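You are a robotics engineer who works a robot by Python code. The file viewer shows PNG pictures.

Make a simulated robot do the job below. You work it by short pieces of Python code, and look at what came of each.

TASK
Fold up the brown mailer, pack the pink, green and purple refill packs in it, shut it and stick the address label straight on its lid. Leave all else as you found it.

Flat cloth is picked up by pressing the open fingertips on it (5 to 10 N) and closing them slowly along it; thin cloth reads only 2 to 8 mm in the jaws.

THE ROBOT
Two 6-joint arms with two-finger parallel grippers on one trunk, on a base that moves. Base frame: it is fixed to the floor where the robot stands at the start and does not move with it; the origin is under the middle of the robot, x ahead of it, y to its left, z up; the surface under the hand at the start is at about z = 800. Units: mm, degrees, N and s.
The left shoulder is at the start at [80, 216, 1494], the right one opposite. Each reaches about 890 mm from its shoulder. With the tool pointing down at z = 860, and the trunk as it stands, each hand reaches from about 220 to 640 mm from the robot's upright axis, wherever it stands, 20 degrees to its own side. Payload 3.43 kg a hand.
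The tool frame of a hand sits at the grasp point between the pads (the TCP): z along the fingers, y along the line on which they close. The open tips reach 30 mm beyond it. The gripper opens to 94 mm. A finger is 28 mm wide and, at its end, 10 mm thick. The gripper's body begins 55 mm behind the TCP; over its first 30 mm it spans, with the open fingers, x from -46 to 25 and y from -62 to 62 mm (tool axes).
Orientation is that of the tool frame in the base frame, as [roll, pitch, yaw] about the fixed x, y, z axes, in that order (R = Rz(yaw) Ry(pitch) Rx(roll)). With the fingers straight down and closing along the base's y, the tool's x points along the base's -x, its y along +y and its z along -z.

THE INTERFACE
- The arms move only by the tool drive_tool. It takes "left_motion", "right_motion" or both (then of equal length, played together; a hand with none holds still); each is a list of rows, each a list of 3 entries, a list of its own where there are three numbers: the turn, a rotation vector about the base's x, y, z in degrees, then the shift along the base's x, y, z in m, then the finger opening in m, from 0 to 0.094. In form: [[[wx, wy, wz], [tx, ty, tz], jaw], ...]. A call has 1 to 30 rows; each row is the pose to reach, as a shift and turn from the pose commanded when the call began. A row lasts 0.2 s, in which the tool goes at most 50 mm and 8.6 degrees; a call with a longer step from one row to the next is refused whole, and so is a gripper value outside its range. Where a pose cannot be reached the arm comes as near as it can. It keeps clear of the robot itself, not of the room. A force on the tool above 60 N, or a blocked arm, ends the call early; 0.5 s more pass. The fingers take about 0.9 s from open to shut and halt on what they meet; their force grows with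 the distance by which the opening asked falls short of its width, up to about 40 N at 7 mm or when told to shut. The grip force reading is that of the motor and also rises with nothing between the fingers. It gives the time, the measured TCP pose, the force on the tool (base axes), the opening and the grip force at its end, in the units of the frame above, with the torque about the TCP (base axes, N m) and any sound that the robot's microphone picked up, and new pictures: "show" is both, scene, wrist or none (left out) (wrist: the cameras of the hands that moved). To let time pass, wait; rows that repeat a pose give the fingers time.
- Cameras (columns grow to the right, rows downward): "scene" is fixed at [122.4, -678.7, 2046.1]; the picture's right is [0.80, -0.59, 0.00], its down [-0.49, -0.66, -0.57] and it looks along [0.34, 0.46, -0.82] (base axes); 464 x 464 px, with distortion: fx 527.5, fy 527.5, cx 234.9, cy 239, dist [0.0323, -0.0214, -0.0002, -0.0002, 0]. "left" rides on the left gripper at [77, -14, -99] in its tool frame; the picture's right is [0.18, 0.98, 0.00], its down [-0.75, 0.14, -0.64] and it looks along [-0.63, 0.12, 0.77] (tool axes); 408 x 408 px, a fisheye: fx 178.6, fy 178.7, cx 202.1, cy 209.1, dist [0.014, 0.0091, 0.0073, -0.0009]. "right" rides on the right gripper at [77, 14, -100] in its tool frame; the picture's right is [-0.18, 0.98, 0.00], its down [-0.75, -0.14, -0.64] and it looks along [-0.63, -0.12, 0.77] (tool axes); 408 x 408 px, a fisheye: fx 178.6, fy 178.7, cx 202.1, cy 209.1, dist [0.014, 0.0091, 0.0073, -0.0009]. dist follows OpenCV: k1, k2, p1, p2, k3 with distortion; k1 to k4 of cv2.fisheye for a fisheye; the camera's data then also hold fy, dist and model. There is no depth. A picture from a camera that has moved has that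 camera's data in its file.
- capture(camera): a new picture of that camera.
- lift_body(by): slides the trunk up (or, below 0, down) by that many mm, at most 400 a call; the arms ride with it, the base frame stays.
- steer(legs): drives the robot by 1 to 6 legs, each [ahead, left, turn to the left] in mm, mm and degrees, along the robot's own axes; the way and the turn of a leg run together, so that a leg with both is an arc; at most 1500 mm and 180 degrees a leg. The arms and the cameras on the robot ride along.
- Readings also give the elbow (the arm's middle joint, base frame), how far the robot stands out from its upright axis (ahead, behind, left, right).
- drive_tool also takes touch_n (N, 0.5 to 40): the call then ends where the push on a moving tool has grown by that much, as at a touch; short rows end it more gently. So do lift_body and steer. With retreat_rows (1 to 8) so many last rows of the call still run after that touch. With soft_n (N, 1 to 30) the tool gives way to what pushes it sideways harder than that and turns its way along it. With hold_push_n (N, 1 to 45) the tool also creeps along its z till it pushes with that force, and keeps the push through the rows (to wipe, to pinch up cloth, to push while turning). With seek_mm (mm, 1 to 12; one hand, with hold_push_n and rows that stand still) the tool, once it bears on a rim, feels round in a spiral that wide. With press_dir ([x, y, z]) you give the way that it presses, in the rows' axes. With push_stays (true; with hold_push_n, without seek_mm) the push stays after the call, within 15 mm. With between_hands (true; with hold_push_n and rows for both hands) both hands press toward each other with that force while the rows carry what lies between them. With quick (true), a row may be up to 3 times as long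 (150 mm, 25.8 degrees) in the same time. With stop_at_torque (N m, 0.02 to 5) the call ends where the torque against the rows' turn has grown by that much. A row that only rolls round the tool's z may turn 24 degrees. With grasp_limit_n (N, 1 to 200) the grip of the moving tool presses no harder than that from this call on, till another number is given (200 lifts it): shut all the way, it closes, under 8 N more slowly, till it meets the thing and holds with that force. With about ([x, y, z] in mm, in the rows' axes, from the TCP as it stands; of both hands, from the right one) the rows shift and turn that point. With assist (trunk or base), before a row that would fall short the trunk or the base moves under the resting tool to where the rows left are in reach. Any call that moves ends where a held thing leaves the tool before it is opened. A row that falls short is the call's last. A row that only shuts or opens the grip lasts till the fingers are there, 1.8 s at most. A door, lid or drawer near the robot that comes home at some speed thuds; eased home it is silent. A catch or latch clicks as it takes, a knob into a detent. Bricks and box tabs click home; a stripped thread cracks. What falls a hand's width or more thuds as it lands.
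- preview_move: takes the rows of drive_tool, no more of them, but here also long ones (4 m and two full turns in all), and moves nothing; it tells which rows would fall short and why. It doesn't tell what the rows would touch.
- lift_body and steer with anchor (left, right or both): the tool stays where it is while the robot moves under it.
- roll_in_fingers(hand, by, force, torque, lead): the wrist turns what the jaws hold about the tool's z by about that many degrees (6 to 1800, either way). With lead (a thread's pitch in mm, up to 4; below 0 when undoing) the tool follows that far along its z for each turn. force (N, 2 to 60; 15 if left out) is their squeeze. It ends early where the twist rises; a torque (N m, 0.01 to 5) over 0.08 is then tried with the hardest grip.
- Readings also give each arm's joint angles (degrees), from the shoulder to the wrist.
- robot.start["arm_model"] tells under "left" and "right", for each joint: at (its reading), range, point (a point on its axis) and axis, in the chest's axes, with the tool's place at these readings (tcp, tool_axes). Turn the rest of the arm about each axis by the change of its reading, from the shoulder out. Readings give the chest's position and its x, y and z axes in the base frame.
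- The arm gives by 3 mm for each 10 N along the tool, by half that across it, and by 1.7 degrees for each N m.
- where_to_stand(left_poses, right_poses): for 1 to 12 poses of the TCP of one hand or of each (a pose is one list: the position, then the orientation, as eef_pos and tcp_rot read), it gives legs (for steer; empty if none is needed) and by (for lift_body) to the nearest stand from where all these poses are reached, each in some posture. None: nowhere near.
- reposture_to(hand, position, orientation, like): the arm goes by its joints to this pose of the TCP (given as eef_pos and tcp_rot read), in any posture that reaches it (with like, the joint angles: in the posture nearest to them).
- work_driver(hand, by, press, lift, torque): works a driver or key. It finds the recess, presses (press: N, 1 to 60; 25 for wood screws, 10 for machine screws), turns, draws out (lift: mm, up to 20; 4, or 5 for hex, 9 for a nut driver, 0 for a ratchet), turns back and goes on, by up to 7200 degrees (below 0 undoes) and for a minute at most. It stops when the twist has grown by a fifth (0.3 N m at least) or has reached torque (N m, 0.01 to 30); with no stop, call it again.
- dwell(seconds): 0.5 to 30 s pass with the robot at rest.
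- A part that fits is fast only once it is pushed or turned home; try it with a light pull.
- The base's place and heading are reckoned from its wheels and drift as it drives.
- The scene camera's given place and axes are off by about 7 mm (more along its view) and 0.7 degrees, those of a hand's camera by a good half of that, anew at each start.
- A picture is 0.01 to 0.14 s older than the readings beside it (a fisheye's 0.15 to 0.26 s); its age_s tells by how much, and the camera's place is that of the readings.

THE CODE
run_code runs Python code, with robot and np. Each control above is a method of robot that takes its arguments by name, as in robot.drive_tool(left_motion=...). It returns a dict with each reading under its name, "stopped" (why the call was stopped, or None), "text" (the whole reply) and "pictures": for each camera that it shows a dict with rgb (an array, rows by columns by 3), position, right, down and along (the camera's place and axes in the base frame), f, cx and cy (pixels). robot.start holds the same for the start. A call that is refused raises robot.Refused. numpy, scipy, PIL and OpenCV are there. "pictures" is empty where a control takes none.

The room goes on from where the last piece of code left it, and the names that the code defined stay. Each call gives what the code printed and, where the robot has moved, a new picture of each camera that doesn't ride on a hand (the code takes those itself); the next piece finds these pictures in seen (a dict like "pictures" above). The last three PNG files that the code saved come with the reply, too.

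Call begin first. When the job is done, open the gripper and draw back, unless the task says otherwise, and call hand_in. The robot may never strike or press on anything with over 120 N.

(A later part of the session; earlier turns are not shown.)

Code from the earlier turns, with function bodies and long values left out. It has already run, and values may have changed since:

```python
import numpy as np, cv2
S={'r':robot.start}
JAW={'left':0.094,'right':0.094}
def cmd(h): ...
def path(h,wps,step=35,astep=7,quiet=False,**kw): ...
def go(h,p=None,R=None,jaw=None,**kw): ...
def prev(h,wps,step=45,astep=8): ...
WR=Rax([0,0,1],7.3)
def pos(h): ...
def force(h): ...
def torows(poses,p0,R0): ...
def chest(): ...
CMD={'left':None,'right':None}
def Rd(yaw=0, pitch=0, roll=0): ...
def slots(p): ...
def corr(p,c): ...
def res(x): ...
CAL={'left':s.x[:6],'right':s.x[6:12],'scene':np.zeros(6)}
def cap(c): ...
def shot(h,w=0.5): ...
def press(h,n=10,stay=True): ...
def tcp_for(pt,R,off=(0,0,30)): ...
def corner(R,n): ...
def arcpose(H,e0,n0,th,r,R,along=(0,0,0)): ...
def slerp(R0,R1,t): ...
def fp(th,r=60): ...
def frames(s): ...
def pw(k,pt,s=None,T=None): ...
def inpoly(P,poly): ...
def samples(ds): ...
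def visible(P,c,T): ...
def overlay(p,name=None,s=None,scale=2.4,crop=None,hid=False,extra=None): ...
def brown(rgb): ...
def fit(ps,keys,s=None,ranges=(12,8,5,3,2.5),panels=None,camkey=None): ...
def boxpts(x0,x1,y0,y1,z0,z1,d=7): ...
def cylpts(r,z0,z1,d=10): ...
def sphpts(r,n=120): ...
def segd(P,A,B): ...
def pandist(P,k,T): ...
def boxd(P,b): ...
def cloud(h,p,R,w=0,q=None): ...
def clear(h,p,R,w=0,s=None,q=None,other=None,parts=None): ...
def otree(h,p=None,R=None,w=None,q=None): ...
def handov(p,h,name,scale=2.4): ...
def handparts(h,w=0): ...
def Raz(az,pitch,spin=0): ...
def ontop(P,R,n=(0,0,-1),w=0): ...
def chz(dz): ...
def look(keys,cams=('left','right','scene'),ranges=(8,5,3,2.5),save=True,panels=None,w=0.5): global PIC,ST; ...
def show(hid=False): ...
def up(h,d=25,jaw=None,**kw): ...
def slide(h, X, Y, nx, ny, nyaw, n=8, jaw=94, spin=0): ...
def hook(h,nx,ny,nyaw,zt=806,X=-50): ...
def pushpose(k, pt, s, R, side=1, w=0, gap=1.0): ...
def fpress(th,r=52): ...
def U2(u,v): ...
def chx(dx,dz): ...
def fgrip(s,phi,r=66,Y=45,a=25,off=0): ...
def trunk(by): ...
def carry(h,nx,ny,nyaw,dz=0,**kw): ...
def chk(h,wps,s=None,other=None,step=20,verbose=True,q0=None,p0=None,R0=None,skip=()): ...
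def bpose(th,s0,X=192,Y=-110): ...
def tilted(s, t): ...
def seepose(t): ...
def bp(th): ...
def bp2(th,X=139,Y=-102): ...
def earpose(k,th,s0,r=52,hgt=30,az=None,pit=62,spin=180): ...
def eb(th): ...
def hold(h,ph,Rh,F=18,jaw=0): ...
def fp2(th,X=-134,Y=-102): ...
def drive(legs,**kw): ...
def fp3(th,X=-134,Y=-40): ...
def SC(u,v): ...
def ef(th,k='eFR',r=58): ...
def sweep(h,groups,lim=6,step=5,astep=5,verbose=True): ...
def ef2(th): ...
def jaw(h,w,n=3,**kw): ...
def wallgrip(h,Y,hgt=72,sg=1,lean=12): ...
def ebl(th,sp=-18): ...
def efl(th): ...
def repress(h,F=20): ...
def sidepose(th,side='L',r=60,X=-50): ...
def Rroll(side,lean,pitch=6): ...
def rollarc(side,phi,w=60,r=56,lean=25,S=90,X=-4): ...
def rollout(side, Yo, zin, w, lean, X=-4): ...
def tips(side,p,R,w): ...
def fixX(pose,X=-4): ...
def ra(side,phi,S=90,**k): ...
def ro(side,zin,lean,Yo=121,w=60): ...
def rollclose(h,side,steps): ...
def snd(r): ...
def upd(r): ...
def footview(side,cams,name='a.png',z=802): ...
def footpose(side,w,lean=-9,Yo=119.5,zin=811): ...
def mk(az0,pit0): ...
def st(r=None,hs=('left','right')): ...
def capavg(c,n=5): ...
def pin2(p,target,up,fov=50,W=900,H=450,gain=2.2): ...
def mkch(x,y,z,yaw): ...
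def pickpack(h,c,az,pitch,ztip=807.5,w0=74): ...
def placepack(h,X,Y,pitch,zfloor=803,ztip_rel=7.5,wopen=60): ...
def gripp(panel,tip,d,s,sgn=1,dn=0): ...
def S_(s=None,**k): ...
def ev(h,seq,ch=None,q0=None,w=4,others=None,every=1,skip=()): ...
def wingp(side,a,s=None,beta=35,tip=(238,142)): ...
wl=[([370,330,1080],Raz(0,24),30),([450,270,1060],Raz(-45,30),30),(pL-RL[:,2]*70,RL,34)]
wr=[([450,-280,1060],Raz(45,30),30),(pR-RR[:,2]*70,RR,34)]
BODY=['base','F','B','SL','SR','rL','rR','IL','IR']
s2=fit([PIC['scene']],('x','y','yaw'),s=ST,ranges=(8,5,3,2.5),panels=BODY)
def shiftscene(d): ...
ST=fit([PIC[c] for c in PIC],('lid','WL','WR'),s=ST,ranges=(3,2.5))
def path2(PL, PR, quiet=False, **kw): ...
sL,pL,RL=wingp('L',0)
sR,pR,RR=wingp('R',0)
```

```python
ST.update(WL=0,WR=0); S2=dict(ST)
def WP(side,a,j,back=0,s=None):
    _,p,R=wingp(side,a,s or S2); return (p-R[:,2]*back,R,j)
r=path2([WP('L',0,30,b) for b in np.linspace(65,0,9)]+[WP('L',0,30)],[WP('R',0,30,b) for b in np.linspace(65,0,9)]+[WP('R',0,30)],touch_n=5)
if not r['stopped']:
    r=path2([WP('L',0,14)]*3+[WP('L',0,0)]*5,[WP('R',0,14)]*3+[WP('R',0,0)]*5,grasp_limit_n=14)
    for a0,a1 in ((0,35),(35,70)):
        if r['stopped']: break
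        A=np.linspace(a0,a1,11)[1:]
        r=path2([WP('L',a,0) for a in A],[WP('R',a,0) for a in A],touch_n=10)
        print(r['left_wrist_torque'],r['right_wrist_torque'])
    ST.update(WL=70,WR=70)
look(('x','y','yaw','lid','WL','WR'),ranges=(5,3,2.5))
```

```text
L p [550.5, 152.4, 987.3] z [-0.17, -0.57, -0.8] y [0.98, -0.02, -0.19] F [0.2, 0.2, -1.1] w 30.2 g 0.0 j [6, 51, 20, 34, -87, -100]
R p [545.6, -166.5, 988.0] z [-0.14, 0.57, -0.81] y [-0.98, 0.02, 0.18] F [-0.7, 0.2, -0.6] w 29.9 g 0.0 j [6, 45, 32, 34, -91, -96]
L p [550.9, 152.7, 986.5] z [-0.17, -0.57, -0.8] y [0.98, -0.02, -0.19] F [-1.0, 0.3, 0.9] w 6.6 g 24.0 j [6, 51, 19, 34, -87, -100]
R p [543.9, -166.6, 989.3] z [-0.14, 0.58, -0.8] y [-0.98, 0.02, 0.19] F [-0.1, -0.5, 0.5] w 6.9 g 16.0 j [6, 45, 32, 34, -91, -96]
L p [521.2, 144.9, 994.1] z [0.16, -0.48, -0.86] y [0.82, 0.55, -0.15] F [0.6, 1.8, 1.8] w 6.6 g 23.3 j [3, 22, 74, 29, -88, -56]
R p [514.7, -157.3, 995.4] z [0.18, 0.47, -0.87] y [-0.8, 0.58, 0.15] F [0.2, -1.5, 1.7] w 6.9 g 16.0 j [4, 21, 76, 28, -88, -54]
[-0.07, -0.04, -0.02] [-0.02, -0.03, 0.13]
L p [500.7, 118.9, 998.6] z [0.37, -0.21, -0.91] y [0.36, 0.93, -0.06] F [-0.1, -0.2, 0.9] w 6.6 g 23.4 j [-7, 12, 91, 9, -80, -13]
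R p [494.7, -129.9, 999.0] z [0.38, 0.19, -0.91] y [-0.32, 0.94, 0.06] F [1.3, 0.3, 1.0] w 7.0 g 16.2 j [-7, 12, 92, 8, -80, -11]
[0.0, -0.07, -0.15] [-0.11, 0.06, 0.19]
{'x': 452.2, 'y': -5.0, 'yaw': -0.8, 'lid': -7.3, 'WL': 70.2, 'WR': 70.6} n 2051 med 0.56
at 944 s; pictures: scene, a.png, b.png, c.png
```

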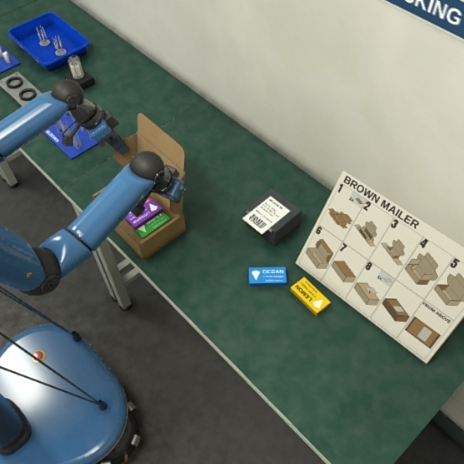

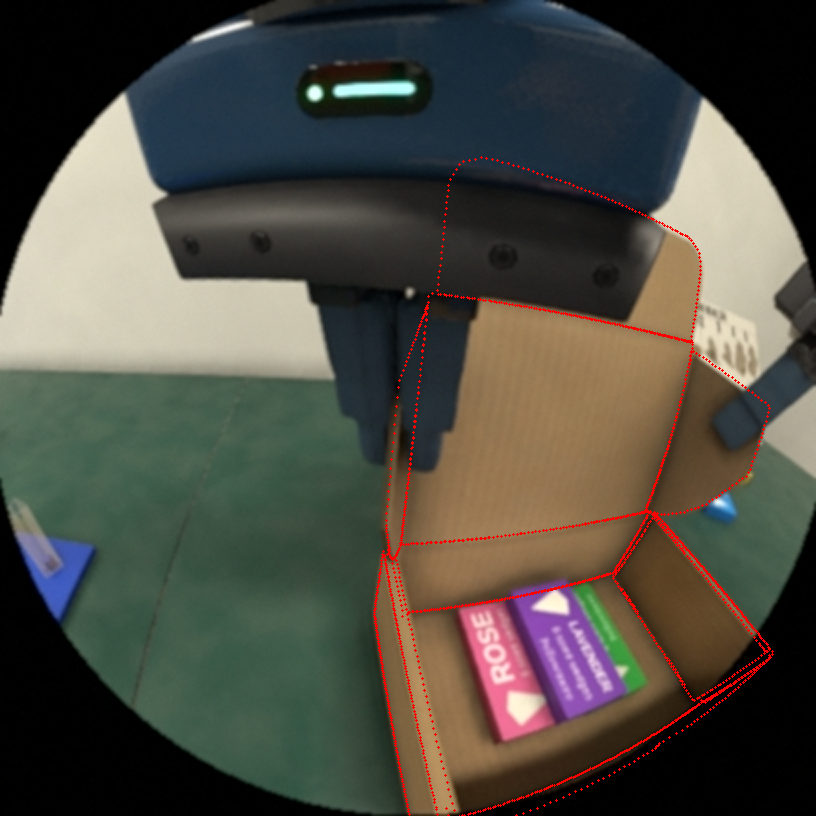

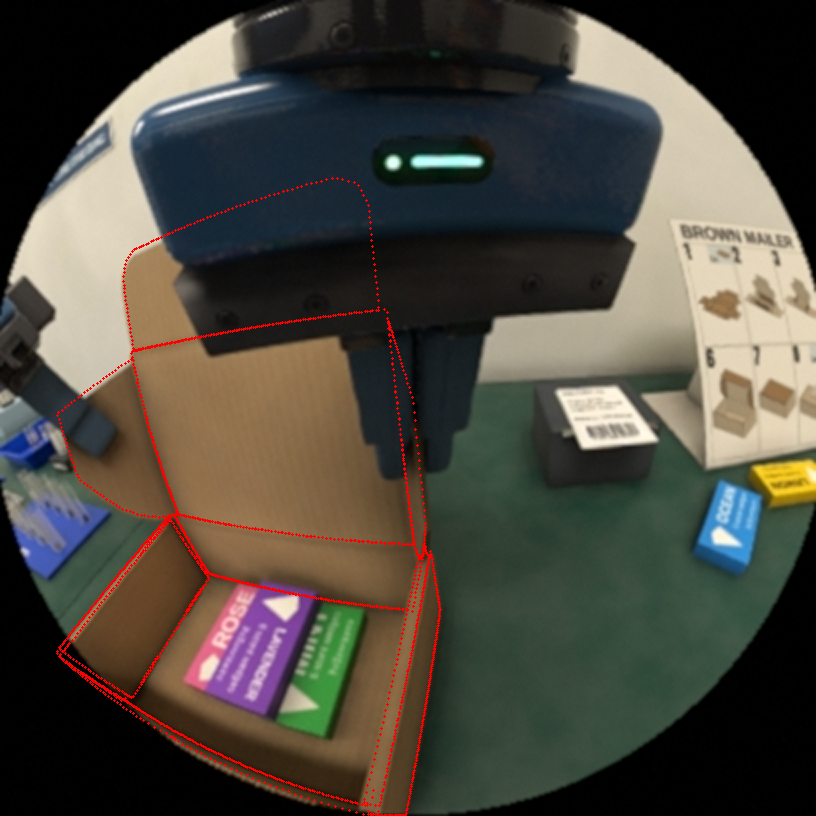

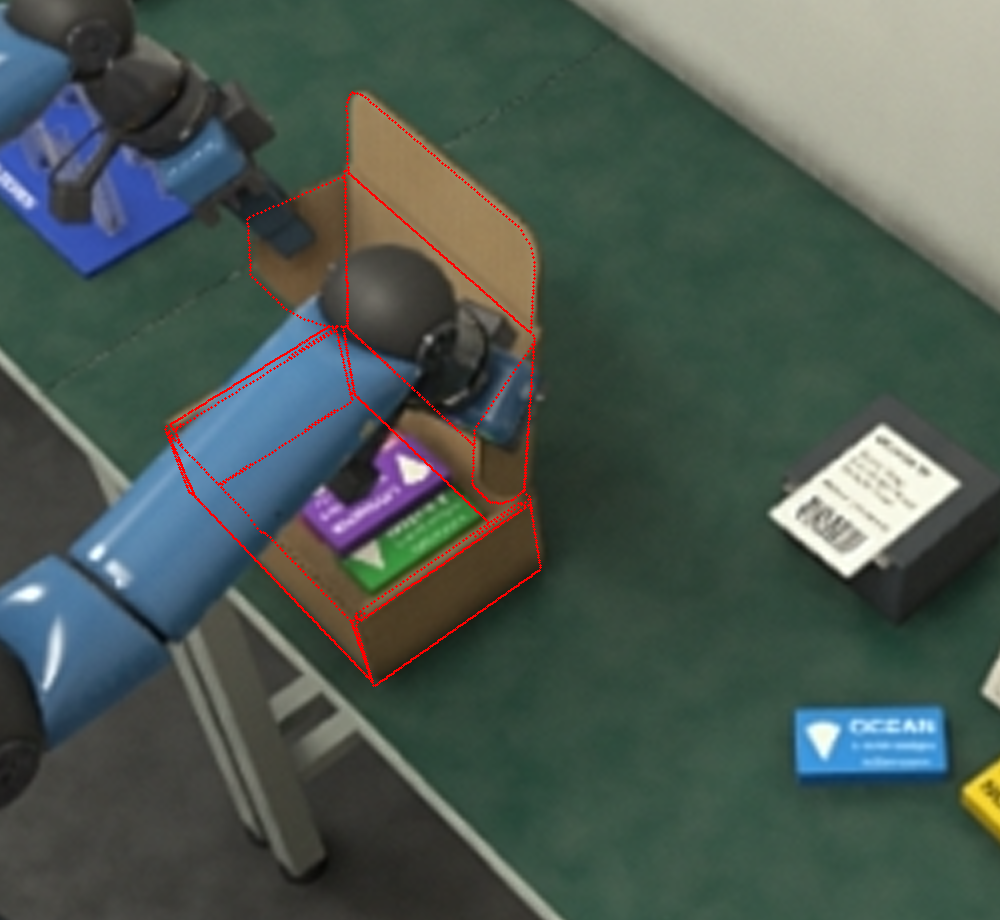

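```python
def cm(h,side):
    r=S['r']; F=WR.T@np.array(r.get(h+'_mean force',r[h+'_contact_force'])); Tq=WR.T@np.array(r[h+'_wrist_torque'])
    sg=1 if side=='L' else -1; c=pw('lid',(240,sg*105),S2); ax=frames(S2)['lid'][:3,0]
    return round(float((Tq+np.cross((pos(h)-c)/1000,F))@ax),3)
def wingto(h,side,a0,a1,j=0,hold=3,**kw):
    n=int(np.ceil(abs(a1-a0)/3.5)); A=list(np.linspace(a0,a1,n+1)[1:])+[a1]*hold
    r=path(h,[WP(side,a,j) for a in A],quiet=True,touch_n=10,**kw); print(side,a1,'M',cm(h,side),'F',np.round(force(h),1),r['stopped']); return r
for a0,a1 in ((70,95),(95,122),(122,108),(108,94)):
    r=wingto('right','R',a0,a1)
    if r['stopped']: break
jaw('right',26,3); ST.update(WR=92)
look(('WR',),cams=('right','left'),ranges=(5,3,2.5))
```

```text
R 95 M 0.114 F [-1.3  3.2  2.3] None
R 122 M 0.106 F [-0.9  4.   2. ] None
R 108 M 0.06 F [-1.4  3.8 -0.5] None
R 94 M 0.048 F [-0.4  3.2  2.7] None
{'WR': 87.2} n 1313 med 0.61
at 953 s; pictures: scene, a.png, b.png, c.png
```

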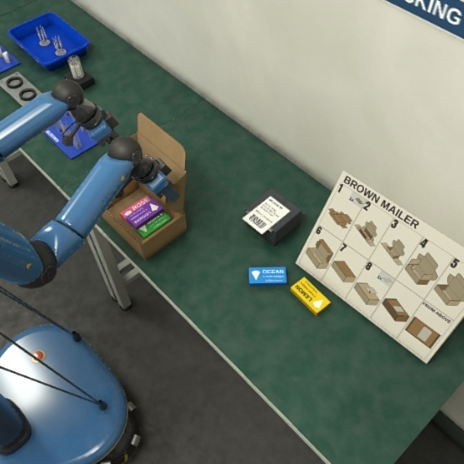

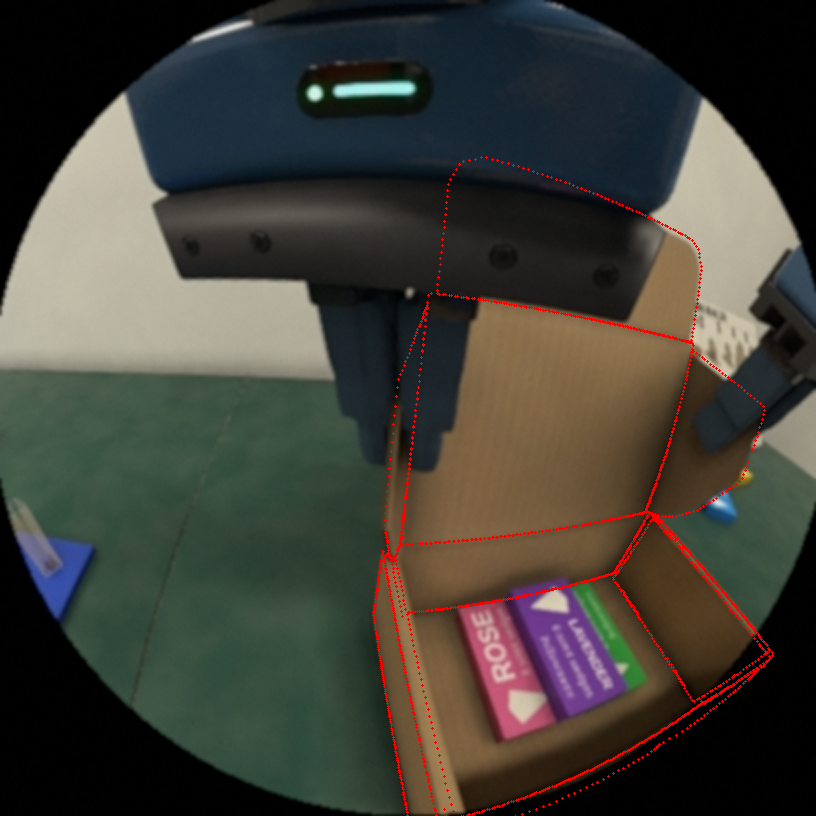

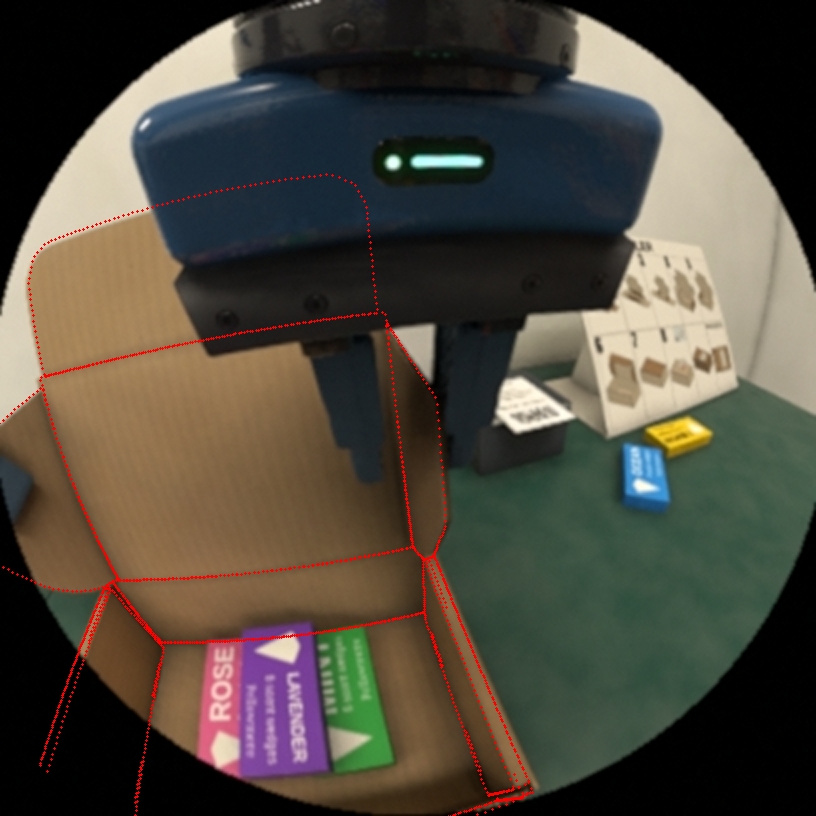

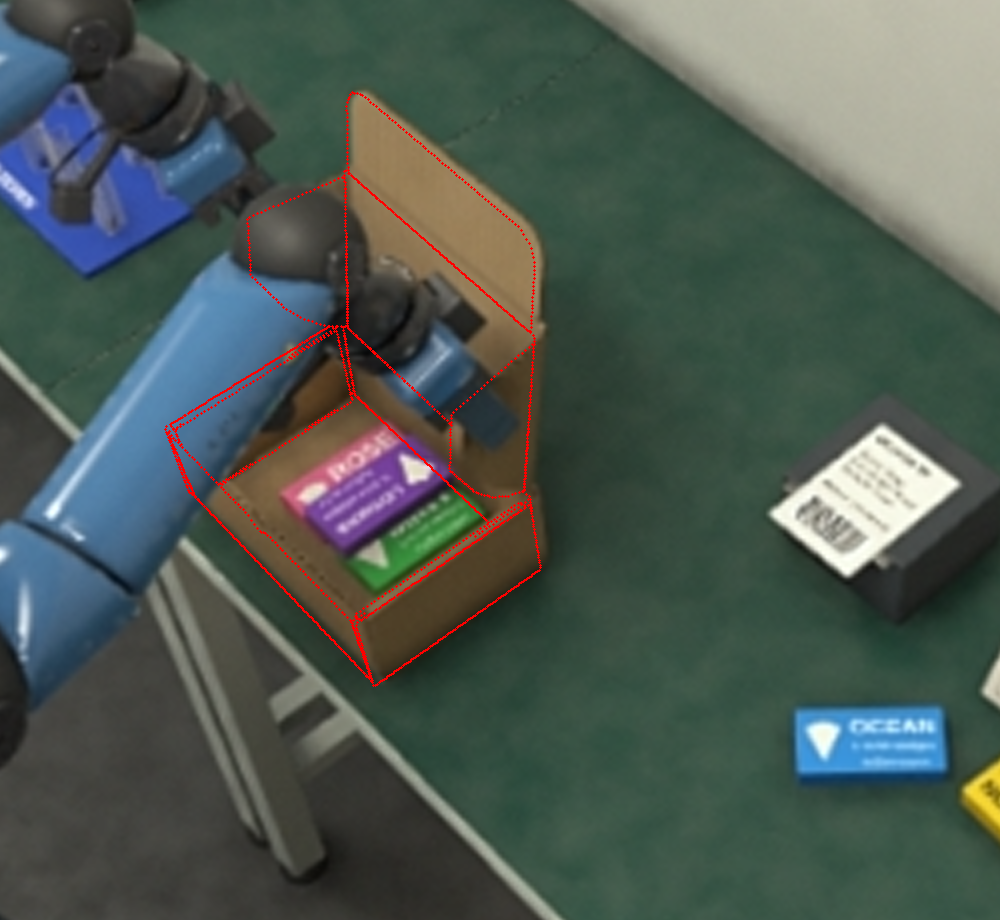

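```python
go('right',*WP('R',85,56)); ST.update(WR=80)
look(('x','y','yaw','lid','WR'),ranges=(8,5,3,2.5))
```

```text
R p [492.3, -115.6, 998.5] z [0.41, 0.04, -0.91] y [-0.07, 1.0, 0.01] F [-0.3, -0.1, -0.4] w 55.8 g 0.0 j [-13, 11, 93, -3, -80, 9]
{'x': 455.6, 'y': -6.3, 'yaw': 0.3, 'lid': -7.4, 'WR': 81.6} n 1945 med 0.51
at 955 s; pictures: scene, a.png, b.png, c.png
```

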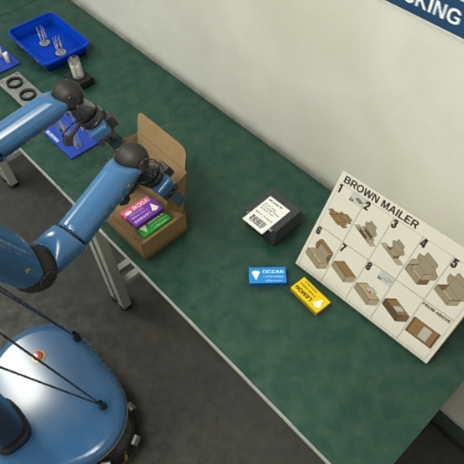

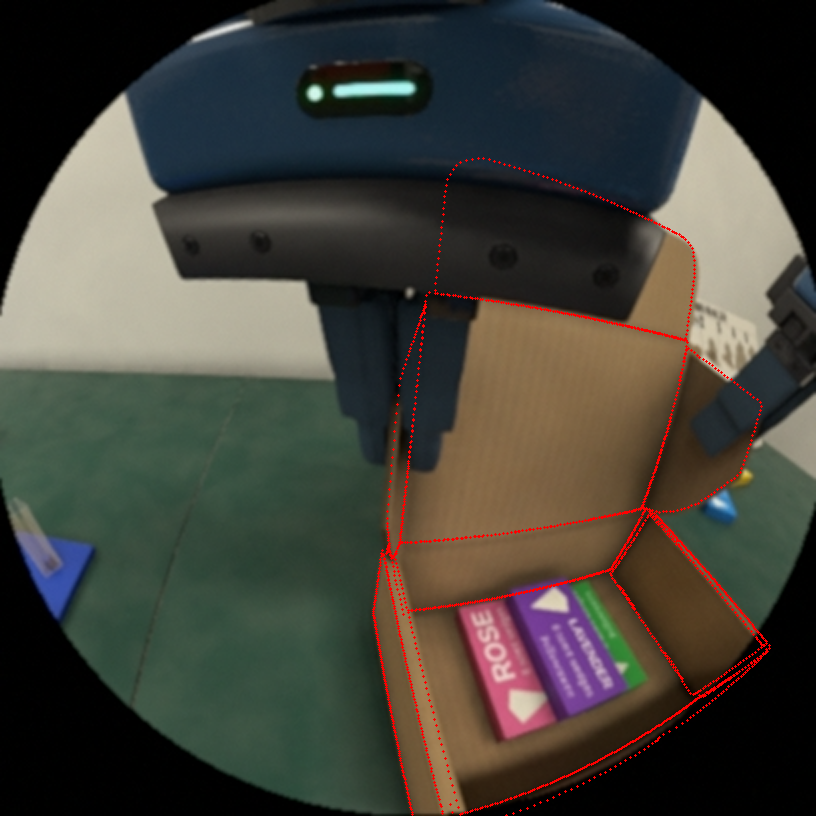

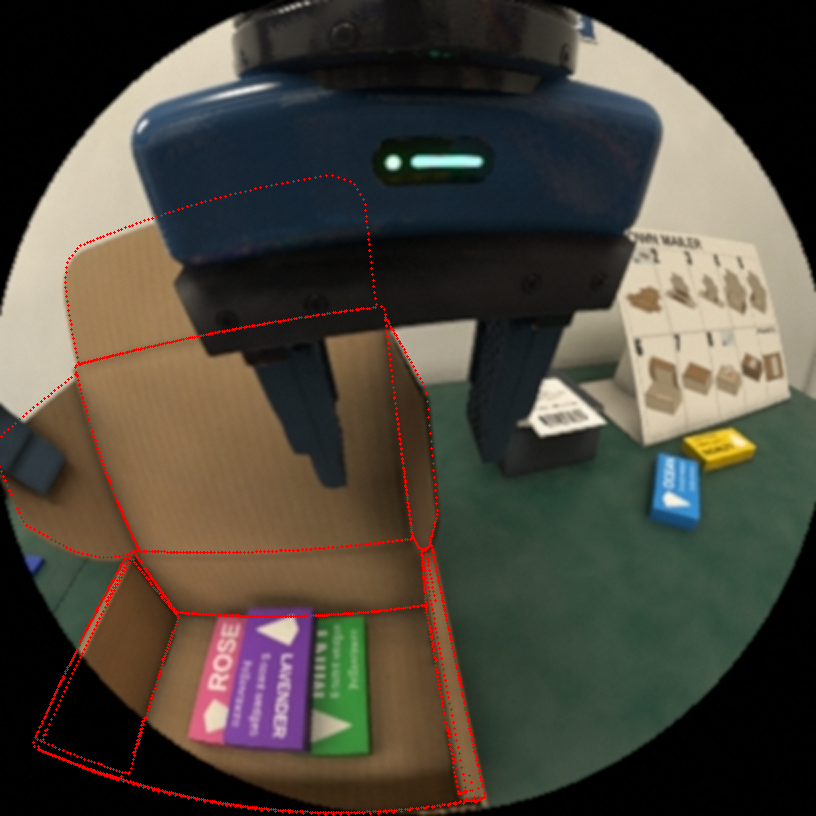

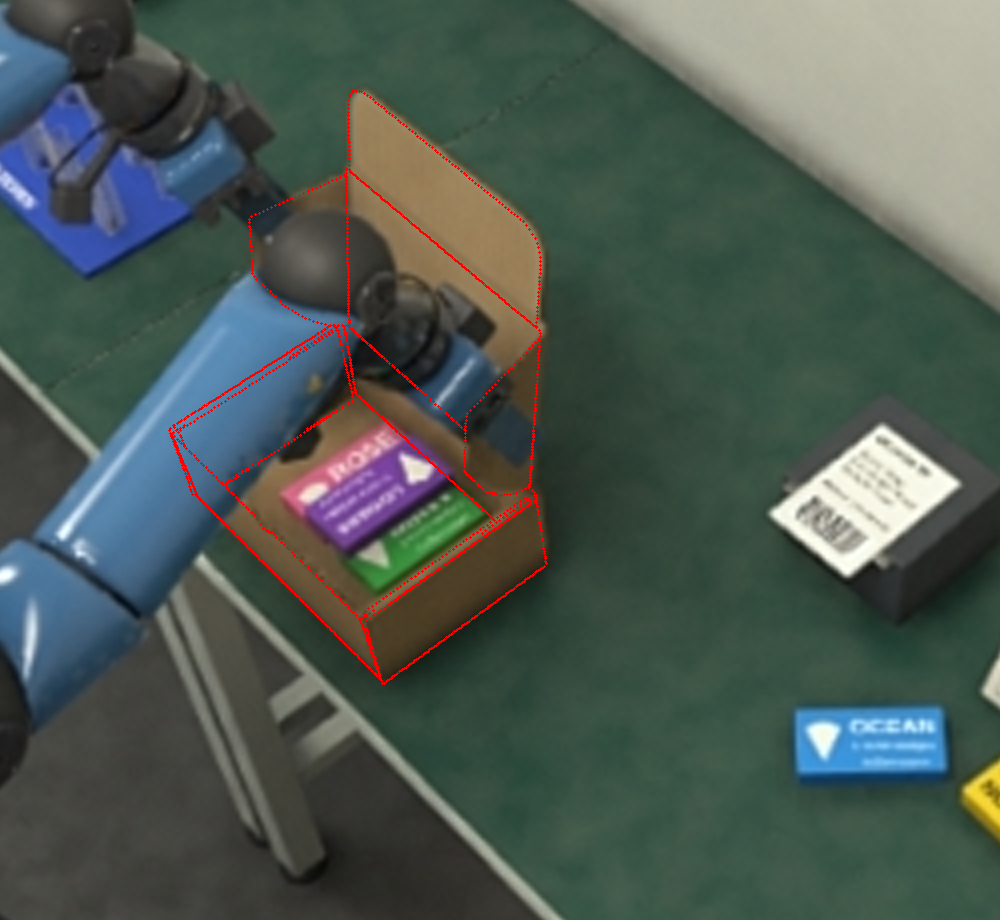

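```python
S2=S_(WL=0,WR=0)
for beta,tip in ((50,(236,148)),(60,(232,148))):
  for aL in (70,50):
    print('beta',beta,'aL',aL)
    A=[82,110,125,137,143]
    tl=ev('left',[(a,)+wingp('L',a,S2) for a in [aL]*len(A)],skip=('WL',),every=9)
    tr=ev('right',[(a,)+wingp('R',a,S_(S2,WL=aL),beta,tip) for a in A],others=tl,skip=('WR',),w=7)
```

```text
beta 50 aL 70
l 70 [504, 117, 998] [-7, 13, 90, 8, -80, -11] e 0.0 {'body': ('WL', 44), 'cam': ('WL', 92), 'fing': ('lid', 26), 'arm': ('T', 144)}
l 70 [504, 117, 998] [-7, 13, 90, 8, -80, -11] e 0.0 {'body': ('WL', 44), 'cam': ('WL', 92), 'fing': ('lid', 26), 'arm': ('T', 144)}
r 82 [490, -120, 993] [-12, 3, 97, -1, -61, 4] e 0.0 {'body': ('WR', 46), 'cam': ('WR', 104), 'fing': ('lid', 34), 'arm': ('WR', 152)}
r 110 [493, -89, 992] [-26, 10, 88, -31, -72, 47] e 0.0 {'body': ('WR', 46), 'cam': ('WR', 104), 'fing': ('lid', 27), 'arm': ('hand', 99)}
r 125 [501, -73, 991] [-30, 18, 76, -39, -81, 64] e 0.0 {'body': ('hand', 34), 'cam': ('hand', 54), 'fing': ('lid', 20), 'arm': ('hand', 44)}
r 137 [510, -63, 989] [-32, 26, 62, -43, -87, 77] e 0.0 {'body': ('hand', 5), 'cam': ('hand', 12), 'fing': ('lid', 13), 'arm': ('hand', 3)}
r 143 [515, -58, 988] [-32, 31, 53, -44, -89, 84] e 0.0 {'body': ('hand', 2), 'cam': ('hand', 3), 'fing': ('lid', 10), 'arm': ('hand', 2)}
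beta 50 aL 50
l 50 [513, 134, 996] [0, 17, 84, 22, -83, -36] e 0.0 {'body': ('WL', 44), 'cam': ('WL', 92), 'fing': ('lid', 26), 'arm': ('T', 146)}
l 50 [513, 134, 996] [0, 17, 84, 22, -83, -36] e 0.0 {'body': ('WL', 44), 'cam': ('WL', 92), 'fing': ('lid', 26), 'arm': ('T', 146)}
r 82 [490, -120, 993] [-12, 3, 97, -1, -61, 4] e 0.0 {'body': ('WR', 46), 'cam': ('WR', 104), 'fing': ('lid', 34), 'arm': ('WR', 152)}
r 110 [493, -89, 992] [-26, 10, 88, -31, -72, 47] e 0.0 {'body': ('WR', 46), 'cam': ('WR', 104), 'fing': ('lid', 27), 'arm': ('hand', 135)}
r 125 [501, -73, 991] [-30, 18, 76, -39, -81, 64] e 0.0 {'body': ('T', 41), 'cam': ('hand', 89), 'fing': ('lid', 20), 'arm': ('hand', 78)}
r 137 [510, -63, 989] [-32, 26, 62, -43, -87, 77] e 0.0 {'body': ('T', 19), 'cam': ('hand', 47), 'fing': ('lid', 13), 'arm': ('hand', 34)}
r 143 [515, -58, 988] [-32, 31, 53, -44, -89, 84] e 0.0 {'body': ('T', 7), 'cam': ('hand', 28), 'fing': ('lid', 10), 'arm': ('hand', 17)}
beta 60 aL 70
l 70 [504, 117, 998] [-7, 13, 90, 8, -80, -11] e 0.0 {'body': ('WL', 44), 'cam': ('WL', 92), 'fing': ('lid', 26), 'arm': ('T', 144)}
l 70 [504, 117, 998] [-7, 13, 90, 8, -80, -11] e 0.0 {'body': ('WL', 44), 'cam': ('WL', 92), 'fing': ('lid', 26), 'arm': ('T', 144)}
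r 82 [485, -121, 986] [-12, -2, 97, -3, -46, 6] e 0.0 {'body': ('WR', 46), 'cam': ('SR', 91), 'fing': ('lid', 36), 'arm': ('WR', 154)}
r 110 [489, -88, 985] [-29, 6, 87, -42, -64, 55] e 0.0 {'body': ('WR', 46), 'cam': ('F', 83), 'fing': ('lid', 29), 'arm': ('hand', 96)}
r 125 [497, -72, 983] [-33, 16, 73, -50, -76, 72] e 0.0 {'body': ('hand', 34), 'cam': ('hand', 57), 'fing': ('lid', 22), 'arm': ('hand', 33)}
r 137 [506, -61, 982] [-35, 25, 57, -53, -84, 84] e 0.0 {'body': ('hand', 2), 'cam': ('hand', 16), 'fing': ('lid', 15), 'arm': ('hand', 4)}
r 143 [511, -56, 980] [-35, 32, 46, -54, -86, 91] e 0.0 {'body': ('hand', 2), 'cam': ('hand', 10), 'fing': ('lid', 11), 'arm': ('hand', 2)}
beta 60 aL 50
l 50 [513, 134, 996] [0, 17, 84, 22, -83, -36] e 0.0 {'body': ('WL', 44), 'cam': ('WL', 92), 'fing': ('lid', 26), 'arm': ('T', 146)}
l 50 [513, 134, 996] [0, 17, 84, 22, -83, -36] e 0.0 {'body': ('WL', 44), 'cam': ('WL', 92), 'fing': ('lid', 26), 'arm': ('T', 146)}
r 82 [485, -121, 986] [-12, -2, 97, -3, -46, 6] e 0.0 {'body': ('WR', 46), 'cam': ('SR', 91), 'fing': ('lid', 36), 'arm': ('WR', 154)}
r 110 [489, -88, 985] [-29, 6, 87, -42, -64, 55] e 0.0 {'body': ('WR', 46), 'cam': ('F', 83), 'fing': ('lid', 29), 'arm': ('hand', 141)}
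r 125 [497, -72, 983] [-33, 16, 73, -50, -76, 72] e 0.0 {'body': ('WR', 46), 'cam': ('F', 80), 'fing': ('lid', 22), 'arm': ('hand', 78)}
r 137 [506, -61, 982] [-35, 25, 57, -53, -84, 84] e 0.0 {'body': ('T', 27), 'cam': ('hand', 51), 'fing': ('lid', 15), 'arm': ('hand', 27)}
r 143 [511, -56, 980] [-35, 32, 46, -54, -86, 91] e 0.0 {'body': ('hand', 7), 'cam': ('hand', 36), 'fing': ('lid', 11), 'arm': ('hand', 5)}
at 955 s; pictures: none, as the robot has not moved
```

```python
def WP2(side,a,j,back=0,s=None,beta=55,tip=(234,148)):
    _,p,R=wingp(side,a,s or S2,beta,tip); return (p-R[:,2]*back,R,j)
def wingto2(h,side,a0,a1,j=0,hold=3,**kw):
    n=int(np.ceil(abs(a1-a0)/3.5)); A=list(np.linspace(a0,a1,n+1)[1:])+[a1]*hold
    r=path(h,[WP2(side,a,j) for a in A],quiet=True,touch_n=10,**kw); print(side,a1,'M',cm(h,side),'F',np.round(force(h),1),r['stopped'],'short' in r['text']); return r
S2old=S_(S2,x=448.9,y=-4.6,yaw=-1.0,lid=-7.4)
r=path('left',[WP('L',a,0,s=S2old) for a in np.linspace(70,46,8)[1:]],touch_n=10); ST.update(WL=46)
look(('x','y','yaw','lid','WR'),ranges=(5,3,2.5),save=False); S2=S_(WL=0,WR=0)
a0=ST['WR']
path('right',[WP2('R',a0,30)],step=10,astep=4,touch_n=6)
path('right',[WP2('R',a0,14)]*2+[WP2('R',a0,0)]*5)
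print(prev('right',[WP2('R',a,0) for a in (100,120,137)]))
for b0,b1 in ((a0,120),(120,137),(137,96)):
    r=wingto2('right','R',b0,b1)
    if r['stopped']: break
go('right',*WP2('R',93,50)); ST.update(WR=92)
look(('x','y','yaw','lid','WR'),ranges=(8,5,3,2.5))
```

```text
L p [512.2, 138.3, 995.1] z [0.24, -0.4, -0.88] y [0.7, 0.71, -0.13] F [-0.4, 0.9, 0.9] w 6.6 g 23.1 j [1, 18, 82, 24, -85, -43]
{'x': 455.0, 'y': -6.0, 'yaw': 0.6, 'lid': -8.1, 'WR': 81.2} n 2117 med 0.5
R p [489.8, -124.4, 990.9] z [0.67, 0.13, -0.73] y [-0.16, 0.99, 0.03] F [-0.1, -0.2, -0.6] w 37.7 g 0.2 j [-11, 1, 97, 0, -55, 2]
R p [489.3, -124.0, 990.9] z [0.67, 0.13, -0.73] y [-0.17, 0.99, 0.03] F [-0.1, 1.1, 1.2] w 6.3 g 31.7 j [-11, 1, 97, 0, -55, 2]
every row is in reach
R 120 M 0.081 F [ 0.5 -1.4  1.9] None False
R 137 M 0.123 F [ 0.9 -4.9  4.3] None False
R 96 M 0.013 F [-1.3  1.   0.8] None False
R p [487.8, -109.0, 990.6] z [0.68, -0.04, -0.73] y [0.04, 1.0, -0.02] F [-0.1, -0.8, -0.1] w 50.1 g 0.0 j [-18, 2, 96, -17, -58, 24]
{'x': 457.7, 'y': -5.1, 'yaw': 0.5, 'lid': -7.3, 'WR': 92.0} n 2017 med 0.48
at 971 s; pictures: scene, a.png, b.png, c.png
```

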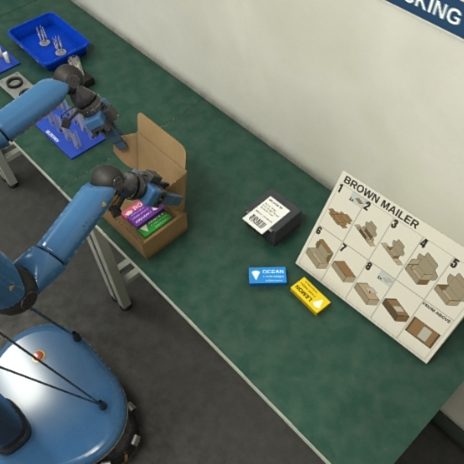

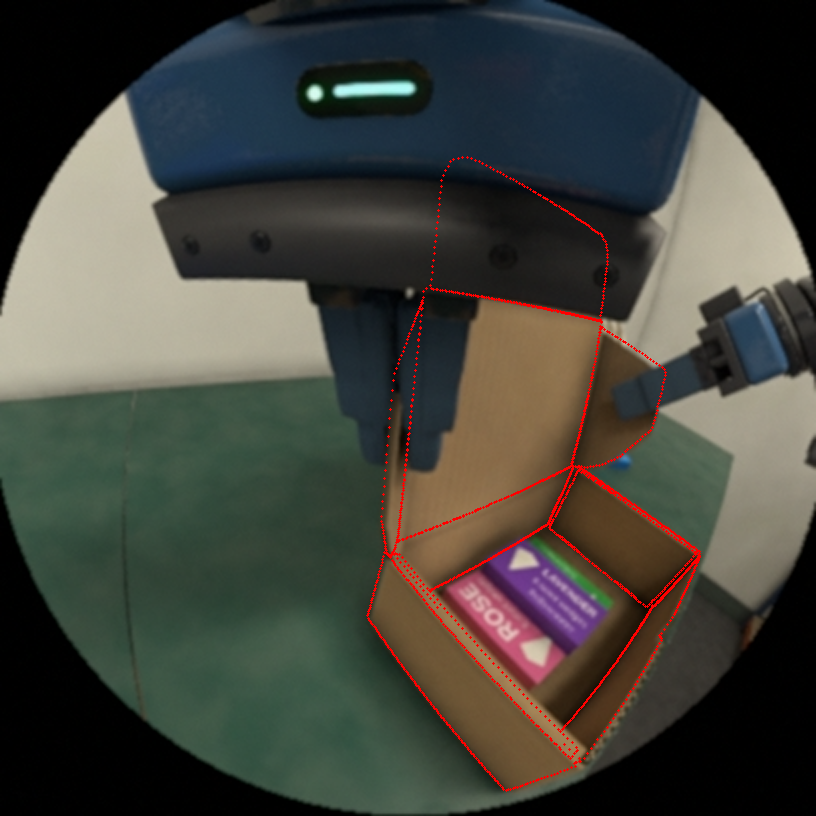

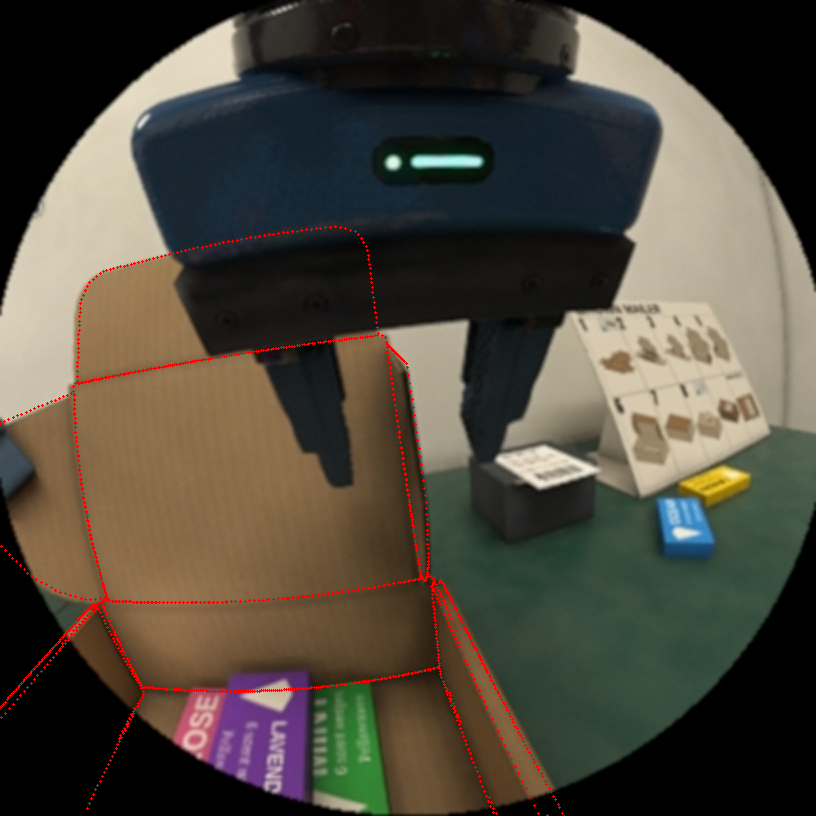

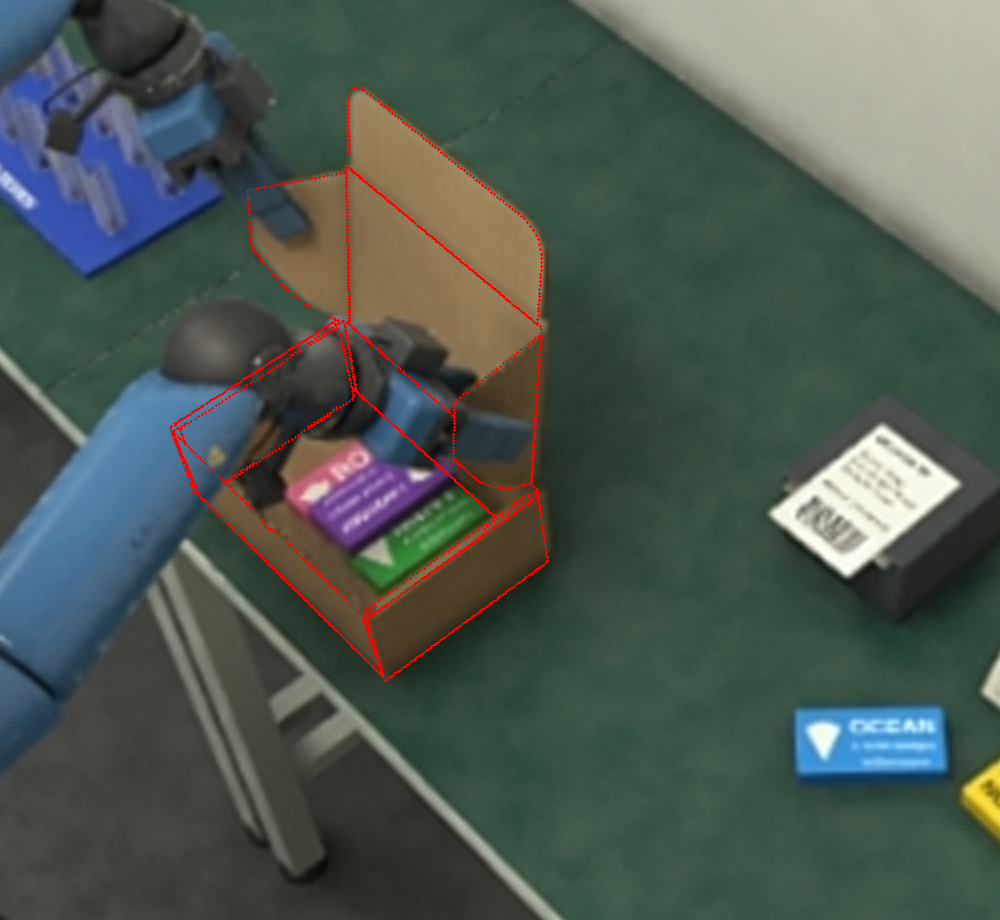

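```python
def sidehold(side,X=-35,pitch=50,ztip=852,s=None):
    s=s or ST; sg=1 if side=='L' else -1; R=Raz(s['yaw'],pitch); c=pw('base',(X,sg*112.7),s); c[2]=ztip; return c-30*R[:,2],R
S2=S_(WL=0)
pH,RH=sidehold('R')
th=ev('right',[('hold',S_(WL=90),pH,RH)],skip=('SR','rR','IR','eFR','eBR'),w=14)
A=[46,70,100,120,137]
tl=ev('left',[(a,)+wingp('L',a,S2,55,(234,148)) for a in A],others=th*len(A),skip=('WL',),w=7)
def tuckp(t,lid,gam,Y,sgn,s=None,X=338):
    s=S_(s,T=t,lid=lid); g=np.radians(gam)
    p,R=gripp('T',(X,Y),(-np.cos(g),-np.sin(g)),s,sgn); return s,p,R
for gam,Y in ((0,20),(30,40),(45,40)):
  for sgn in (1,-1):
    print('gam',gam,'sgn',sgn)
    A=[0,25,50,75,95,110]
    ev('left',[(a,)+tuckp(a,-7,gam,Y,sgn,S_(WL=92)) for a in A],q0=[0,30,0,70,0,-100,-90*sgn],others=th*len(A),skip=('T',),w=7)
```

```text
r hold [401, -118, 871] [-22, -10, 83, -34, -30, 44] e 0.0 {'body': ('F', 37), 'cam': ('F', 89), 'fing': ('F', 2), 'arm': ('SR', 143)}
l 46 [505, 147, 986] [7, 9, 84, 42, -69, -53] e 0.0 {'body': ('WL', 45), 'cam': ('WL', 106), 'fing': ('lid', 35), 'arm': ('WL', 152)}
l 70 [491, 123, 989] [-5, 1, 96, 15, -54, -16] e 0.0 {'body': ('WL', 45), 'cam': ('WL', 106), 'fing': ('lid', 35), 'arm': ('WL', 152)}
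l 100 [488, 88, 989] [-24, 4, 92, -28, -62, 39] e 0.0 {'body': ('WL', 45), 'cam': ('hand', 94), 'fing': ('lid', 32), 'arm': ('WL', 153)}
l 120 [496, 66, 988] [-31, 14, 78, -43, -76, 64] e 0.0 {'body': ('WL', 45), 'cam': ('hand', 58), 'fing': ('lid', 24), 'arm': ('hand', 116)}
l 137 [509, 51, 985] [-34, 27, 58, -48, -85, 82] e 0.0 {'body': ('T', 23), 'cam': ('hand', 52), 'fing': ('lid', 14), 'arm': ('WR', 102)}
gam 0 sgn 1
l 0 [575, 16, 1092] [-32, 66, 2, -33, -71, -172] e 209.6 {'body': ('T', 53), 'cam': ('T', 84), 'fing': ('lid', 43), 'arm': ('T', 104)}
l 25 [544, 16, 1091] [-36, 61, 2, -52, -67, -172] e 173.5 {'body': ('T', 53), 'cam': ('T', 84), 'fing': ('lid', 43), 'arm': ('T', 73)}
l 50 [516, 15, 1076] [-39, 56, 2, -66, -67, -172] e 146.6 {'body': ('T', 53), 'cam': ('T', 84), 'fing': ('lid', 43), 'arm': ('T', 63)}
l 75 [497, 15, 1052] [-42, 43, 2, -106, -70, -139] e 123.8 {'body': ('T', 53), 'cam': ('T', 84), 'fing': ('lid', 43), 'arm': ('hand', 2)}
l 95 [490, 15, 1027] [-38, 35, 2, -133, -76, -117] e 76.8 {'body': ('T', 53), 'cam': ('hand', 51), 'fing': ('lid', 41), 'arm': ('hand', 3)}
l 110 [491, 15, 1008] [-35, 33, 2, -143, -80, -111] e 34.9 {'body': ('hand', 37), 'cam': ('hand', 17), 'fing': ('lid', 35), 'arm': ('hand', 12)}
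gam 0 sgn -1
l 0 [575, 16, 1092] [-18, 60, 28, 3, -98, -72] e 0.0 {'body': ('T', 53), 'cam': ('T', 84), 'fing': ('lid', 43), 'arm': ('T', 161)}
l 25 [544, 16, 1091] [-22, 32, 79, -5, -98, -69] e 0.0 {'body': ('T', 53), 'cam': ('T', 84), 'fing': ('lid', 43), 'arm': ('T', 158)}
l 50 [516, 15, 1076] [-27, 15, 97, -18, -76, -64] e 0.0 {'body': ('T', 53), 'cam': ('T', 84), 'fing': ('lid', 43), 'arm': ('T', 159)}
l 75 [497, 15, 1052] [-32, 3, 95, -43, -46, -42] e 0.0 {'body': ('T', 53), 'cam': ('T', 84), 'fing': ('lid', 43), 'arm': ('hand', 117)}
l 95 [490, 15, 1027] [-34, 1, 80, -93, -35, 7] e 0.0 {'body': ('T', 53), 'cam': ('T', 84), 'fing': ('lid', 41), 'arm': ('hand', 61)}
l 110 [491, 15, 1008] [-34, 7, 59, -130, -48, 45] e 0.0 {'body': ('hand', 35), 'cam': ('WL', 69), 'fing': ('lid', 35), 'arm': ('hand', 35)}
gam 30 sgn 1
l 0 [574, 51, 1088] [-13, 32, 84, 26, -101, -172] e 226.9 {'body': ('T', 35), 'cam': ('T', 101), 'fing': ('lid', 36), 'arm': ('T', 182)}
l 25 [545, 51, 1087] [-7, 27, 83, -152, 91, -81] e 0.0 {'body': ('T', 35), 'cam': ('T', 101), 'fing': ('lid', 36), 'arm': ('T', 144)}
l 50 [518, 50, 1073] [-8, 10, 99, -154, 68, -93] e 0.0 {'body': ('T', 35), 'cam': ('T', 101), 'fing': ('lid', 36), 'arm': ('T', 145)}
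l 75 [500, 50, 1050] [-10, -1, 97, -143, 35, -117] e 0.0 {'body': ('T', 35), 'cam': ('T', 101), 'fing': ('lid', 36), 'arm': ('T', 144)}
l 95 [494, 50, 1027] [-11, -3, 87, -97, 18, -172] e 10.2 {'body': ('WL', 29), 'cam': ('T', 101), 'fing': ('WL', 26), 'arm': ('T', 144)}
l 110 [494, 50, 1009] [-14, -4, 88, -102, 13, -172] e 55.3 {'body': ('WL', 12), 'cam': ('hand', 76), 'fing': ('WL', 21), 'arm': ('WL', 147)}
gam 30 sgn -1
l 0 [574, 51, 1088] [-5, 48, 46, 31, -99, -77] e 0.0 {'body': ('T', 35), 'cam': ('T', 72), 'fing': ('lid', 36), 'arm': ('T', 142)}
l 25 [545, 51, 1087] [-7, 27, 83, 28, -91, -81] e 0.0 {'body': ('T', 35), 'cam': ('T', 72), 'fing': ('lid', 36), 'arm': ('T', 144)}
l 50 [518, 50, 1073] [-8, 10, 99, 26, -68, -93] e 0.0 {'body': ('T', 35), 'cam': ('T', 72), 'fing': ('lid', 36), 'arm': ('T', 145)}
l 75 [500, 50, 1050] [-10, -1, 97, 37, -35, -117] e 0.0 {'body': ('T', 35), 'cam': ('T', 72), 'fing': ('lid', 36), 'arm': ('T', 144)}
l 95 [494, 50, 1027] [-11, -3, 87, 83, -18, -172] e 10.2 {'body': ('WL', 29), 'cam': ('WL', 64), 'fing': ('WL', 26), 'arm': ('T', 144)}
l 110 [494, 50, 1009] [-14, -4, 88, 78, -13, -172] e 55.3 {'body': ('WL', 12), 'cam': ('WL', 56), 'fing': ('WL', 21), 'arm': ('WL', 147)}
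gam 45 sgn 1
l 0 [573, 57, 1083] [-11, 26, 90, 28, -92, -172] e 224.7 {'body': ('T', 27), 'cam': ('T', 95), 'fing': ('lid', 33), 'arm': ('T', 179)}
l 25 [546, 57, 1082] [-1, 27, 77, -135, 88, -90] e 0.0 {'body': ('T', 27), 'cam': ('T', 95), 'fing': ('lid', 33), 'arm': ('T', 134)}
l 50 [521, 57, 1070] [-2, 12, 90, -133, 70, -108] e 0.0 {'body': ('T', 27), 'cam': ('T', 95), 'fing': ('lid', 33), 'arm': ('T', 135)}
l 75 [504, 57, 1048] [-2, 3, 89, -116, 49, -142] e 0.0 {'body': ('T', 27), 'cam': ('T', 95), 'fing': ('WL', 32), 'arm': ('T', 133)}
l 95 [498, 56, 1027] [-3, 1, 83, -97, 41, -172] e 17.7 {'body': ('WL', 18), 'cam': ('T', 95), 'fing': ('WL', 11), 'arm': ('WL', 134)}
l 110 [499, 56, 1010] [-5, 0, 86, -103, 36, -172] e 62.2 {'body': ('WL', 7), 'cam': ('WL', 93), 'fing': ('WL', 3), 'arm': ('WL', 137)}
gam 45 sgn -1
l 0 [573, 57, 1083] [-1, 46, 43, 46, -96, -82] e 0.0 {'body': ('T', 27), 'cam': ('T', 70), 'fing': ('lid', 33), 'arm': ('T', 135)}
l 25 [546, 57, 1082] [-1, 27, 77, 45, -88, -90] e 0.0 {'body': ('T', 27), 'cam': ('T', 70), 'fing': ('lid', 33), 'arm': ('T', 134)}
l 50 [521, 57, 1070] [-2, 12, 90, 47, -70, -108] e 0.0 {'body': ('T', 27), 'cam': ('T', 70), 'fing': ('lid', 33), 'arm': ('T', 135)}
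l 75 [504, 57, 1048] [-2, 3, 89, 64, -49, -142] e 0.0 {'body': ('T', 27), 'cam': ('WL', 69), 'fing': ('WL', 32), 'arm': ('T', 133)}
l 95 [498, 56, 1027] [-3, 1, 83, 83, -41, -172] e 17.6 {'body': ('WL', 18), 'cam': ('WL', 65), 'fing': ('WL', 11), 'arm': ('WL', 134)}
l 110 [499, 56, 1010] [-5, 0, 86, 78, -36, -172] e 62.1 {'body': ('WL', 7), 'cam': ('WL', 64), 'fing': ('WL', 3), 'arm': ('WL', 137)}
at 971 s; pictures: none, as the robot has not moved
```

```python
pH,RH=sidehold('R',X=-22,pitch=48,ztip=856)
ev('right',[('hold',S_(WL=90),pH,RH)],skip=('SR','rR','IR','eFR','eBR'),w=14)
wp=[WP2('R',93,40,55),(pH+[-45,0,55],RH,36)]
chk('right',wp); print(prev('right',wp))
path('right',wp,step=15,astep=5,touch_n=6)
go('left',None,None,30); CMD['left']=None
look(('x','y','yaw','lid','WR','WL'),ranges=(5,3,2.5))
```

```text
r hold [414, -118, 876] [-20, -8, 83, -28, -32, 38] e 0.0 {'body': ('F', 31), 'cam': ('F', 76), 'fing': ('F', 6), 'arm': ('F', 138)}
right ikerr 0.0 {'body': ('WR', 65), 'cam': ('WR', 122), 'fing': ('WR', 19), 'arm': ('WR', 171)} qmin [-24, -17, 100, -26, -65, 24] qmax [-19, 1, 108, -18, -42, 36]
every row is in reach
R p [369.6, -119.9, 932.5] z [0.74, 0.0, -0.67] y [-0.01, 1.0, -0.01] F [-0.1, 0.5, -0.6] w 35.9 g 0.0 j [-24, -17, 102, -26, -43, 36]
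L p [512.7, 139.1, 994.6] z [0.24, -0.4, -0.88] y [0.69, 0.71, -0.13] F [0.1, 1.1, 0.4] w 29.6 g 0.0 j [1, 18, 82, 24, -85, -42]
{'x': 456.4, 'y': -6.6, 'yaw': 0.2, 'lid': -7.7, 'WR': 91.6, 'WL': 46.8} n 2460 med 0.52
at 980 s; pictures: scene, a.png, b.png, c.png
```

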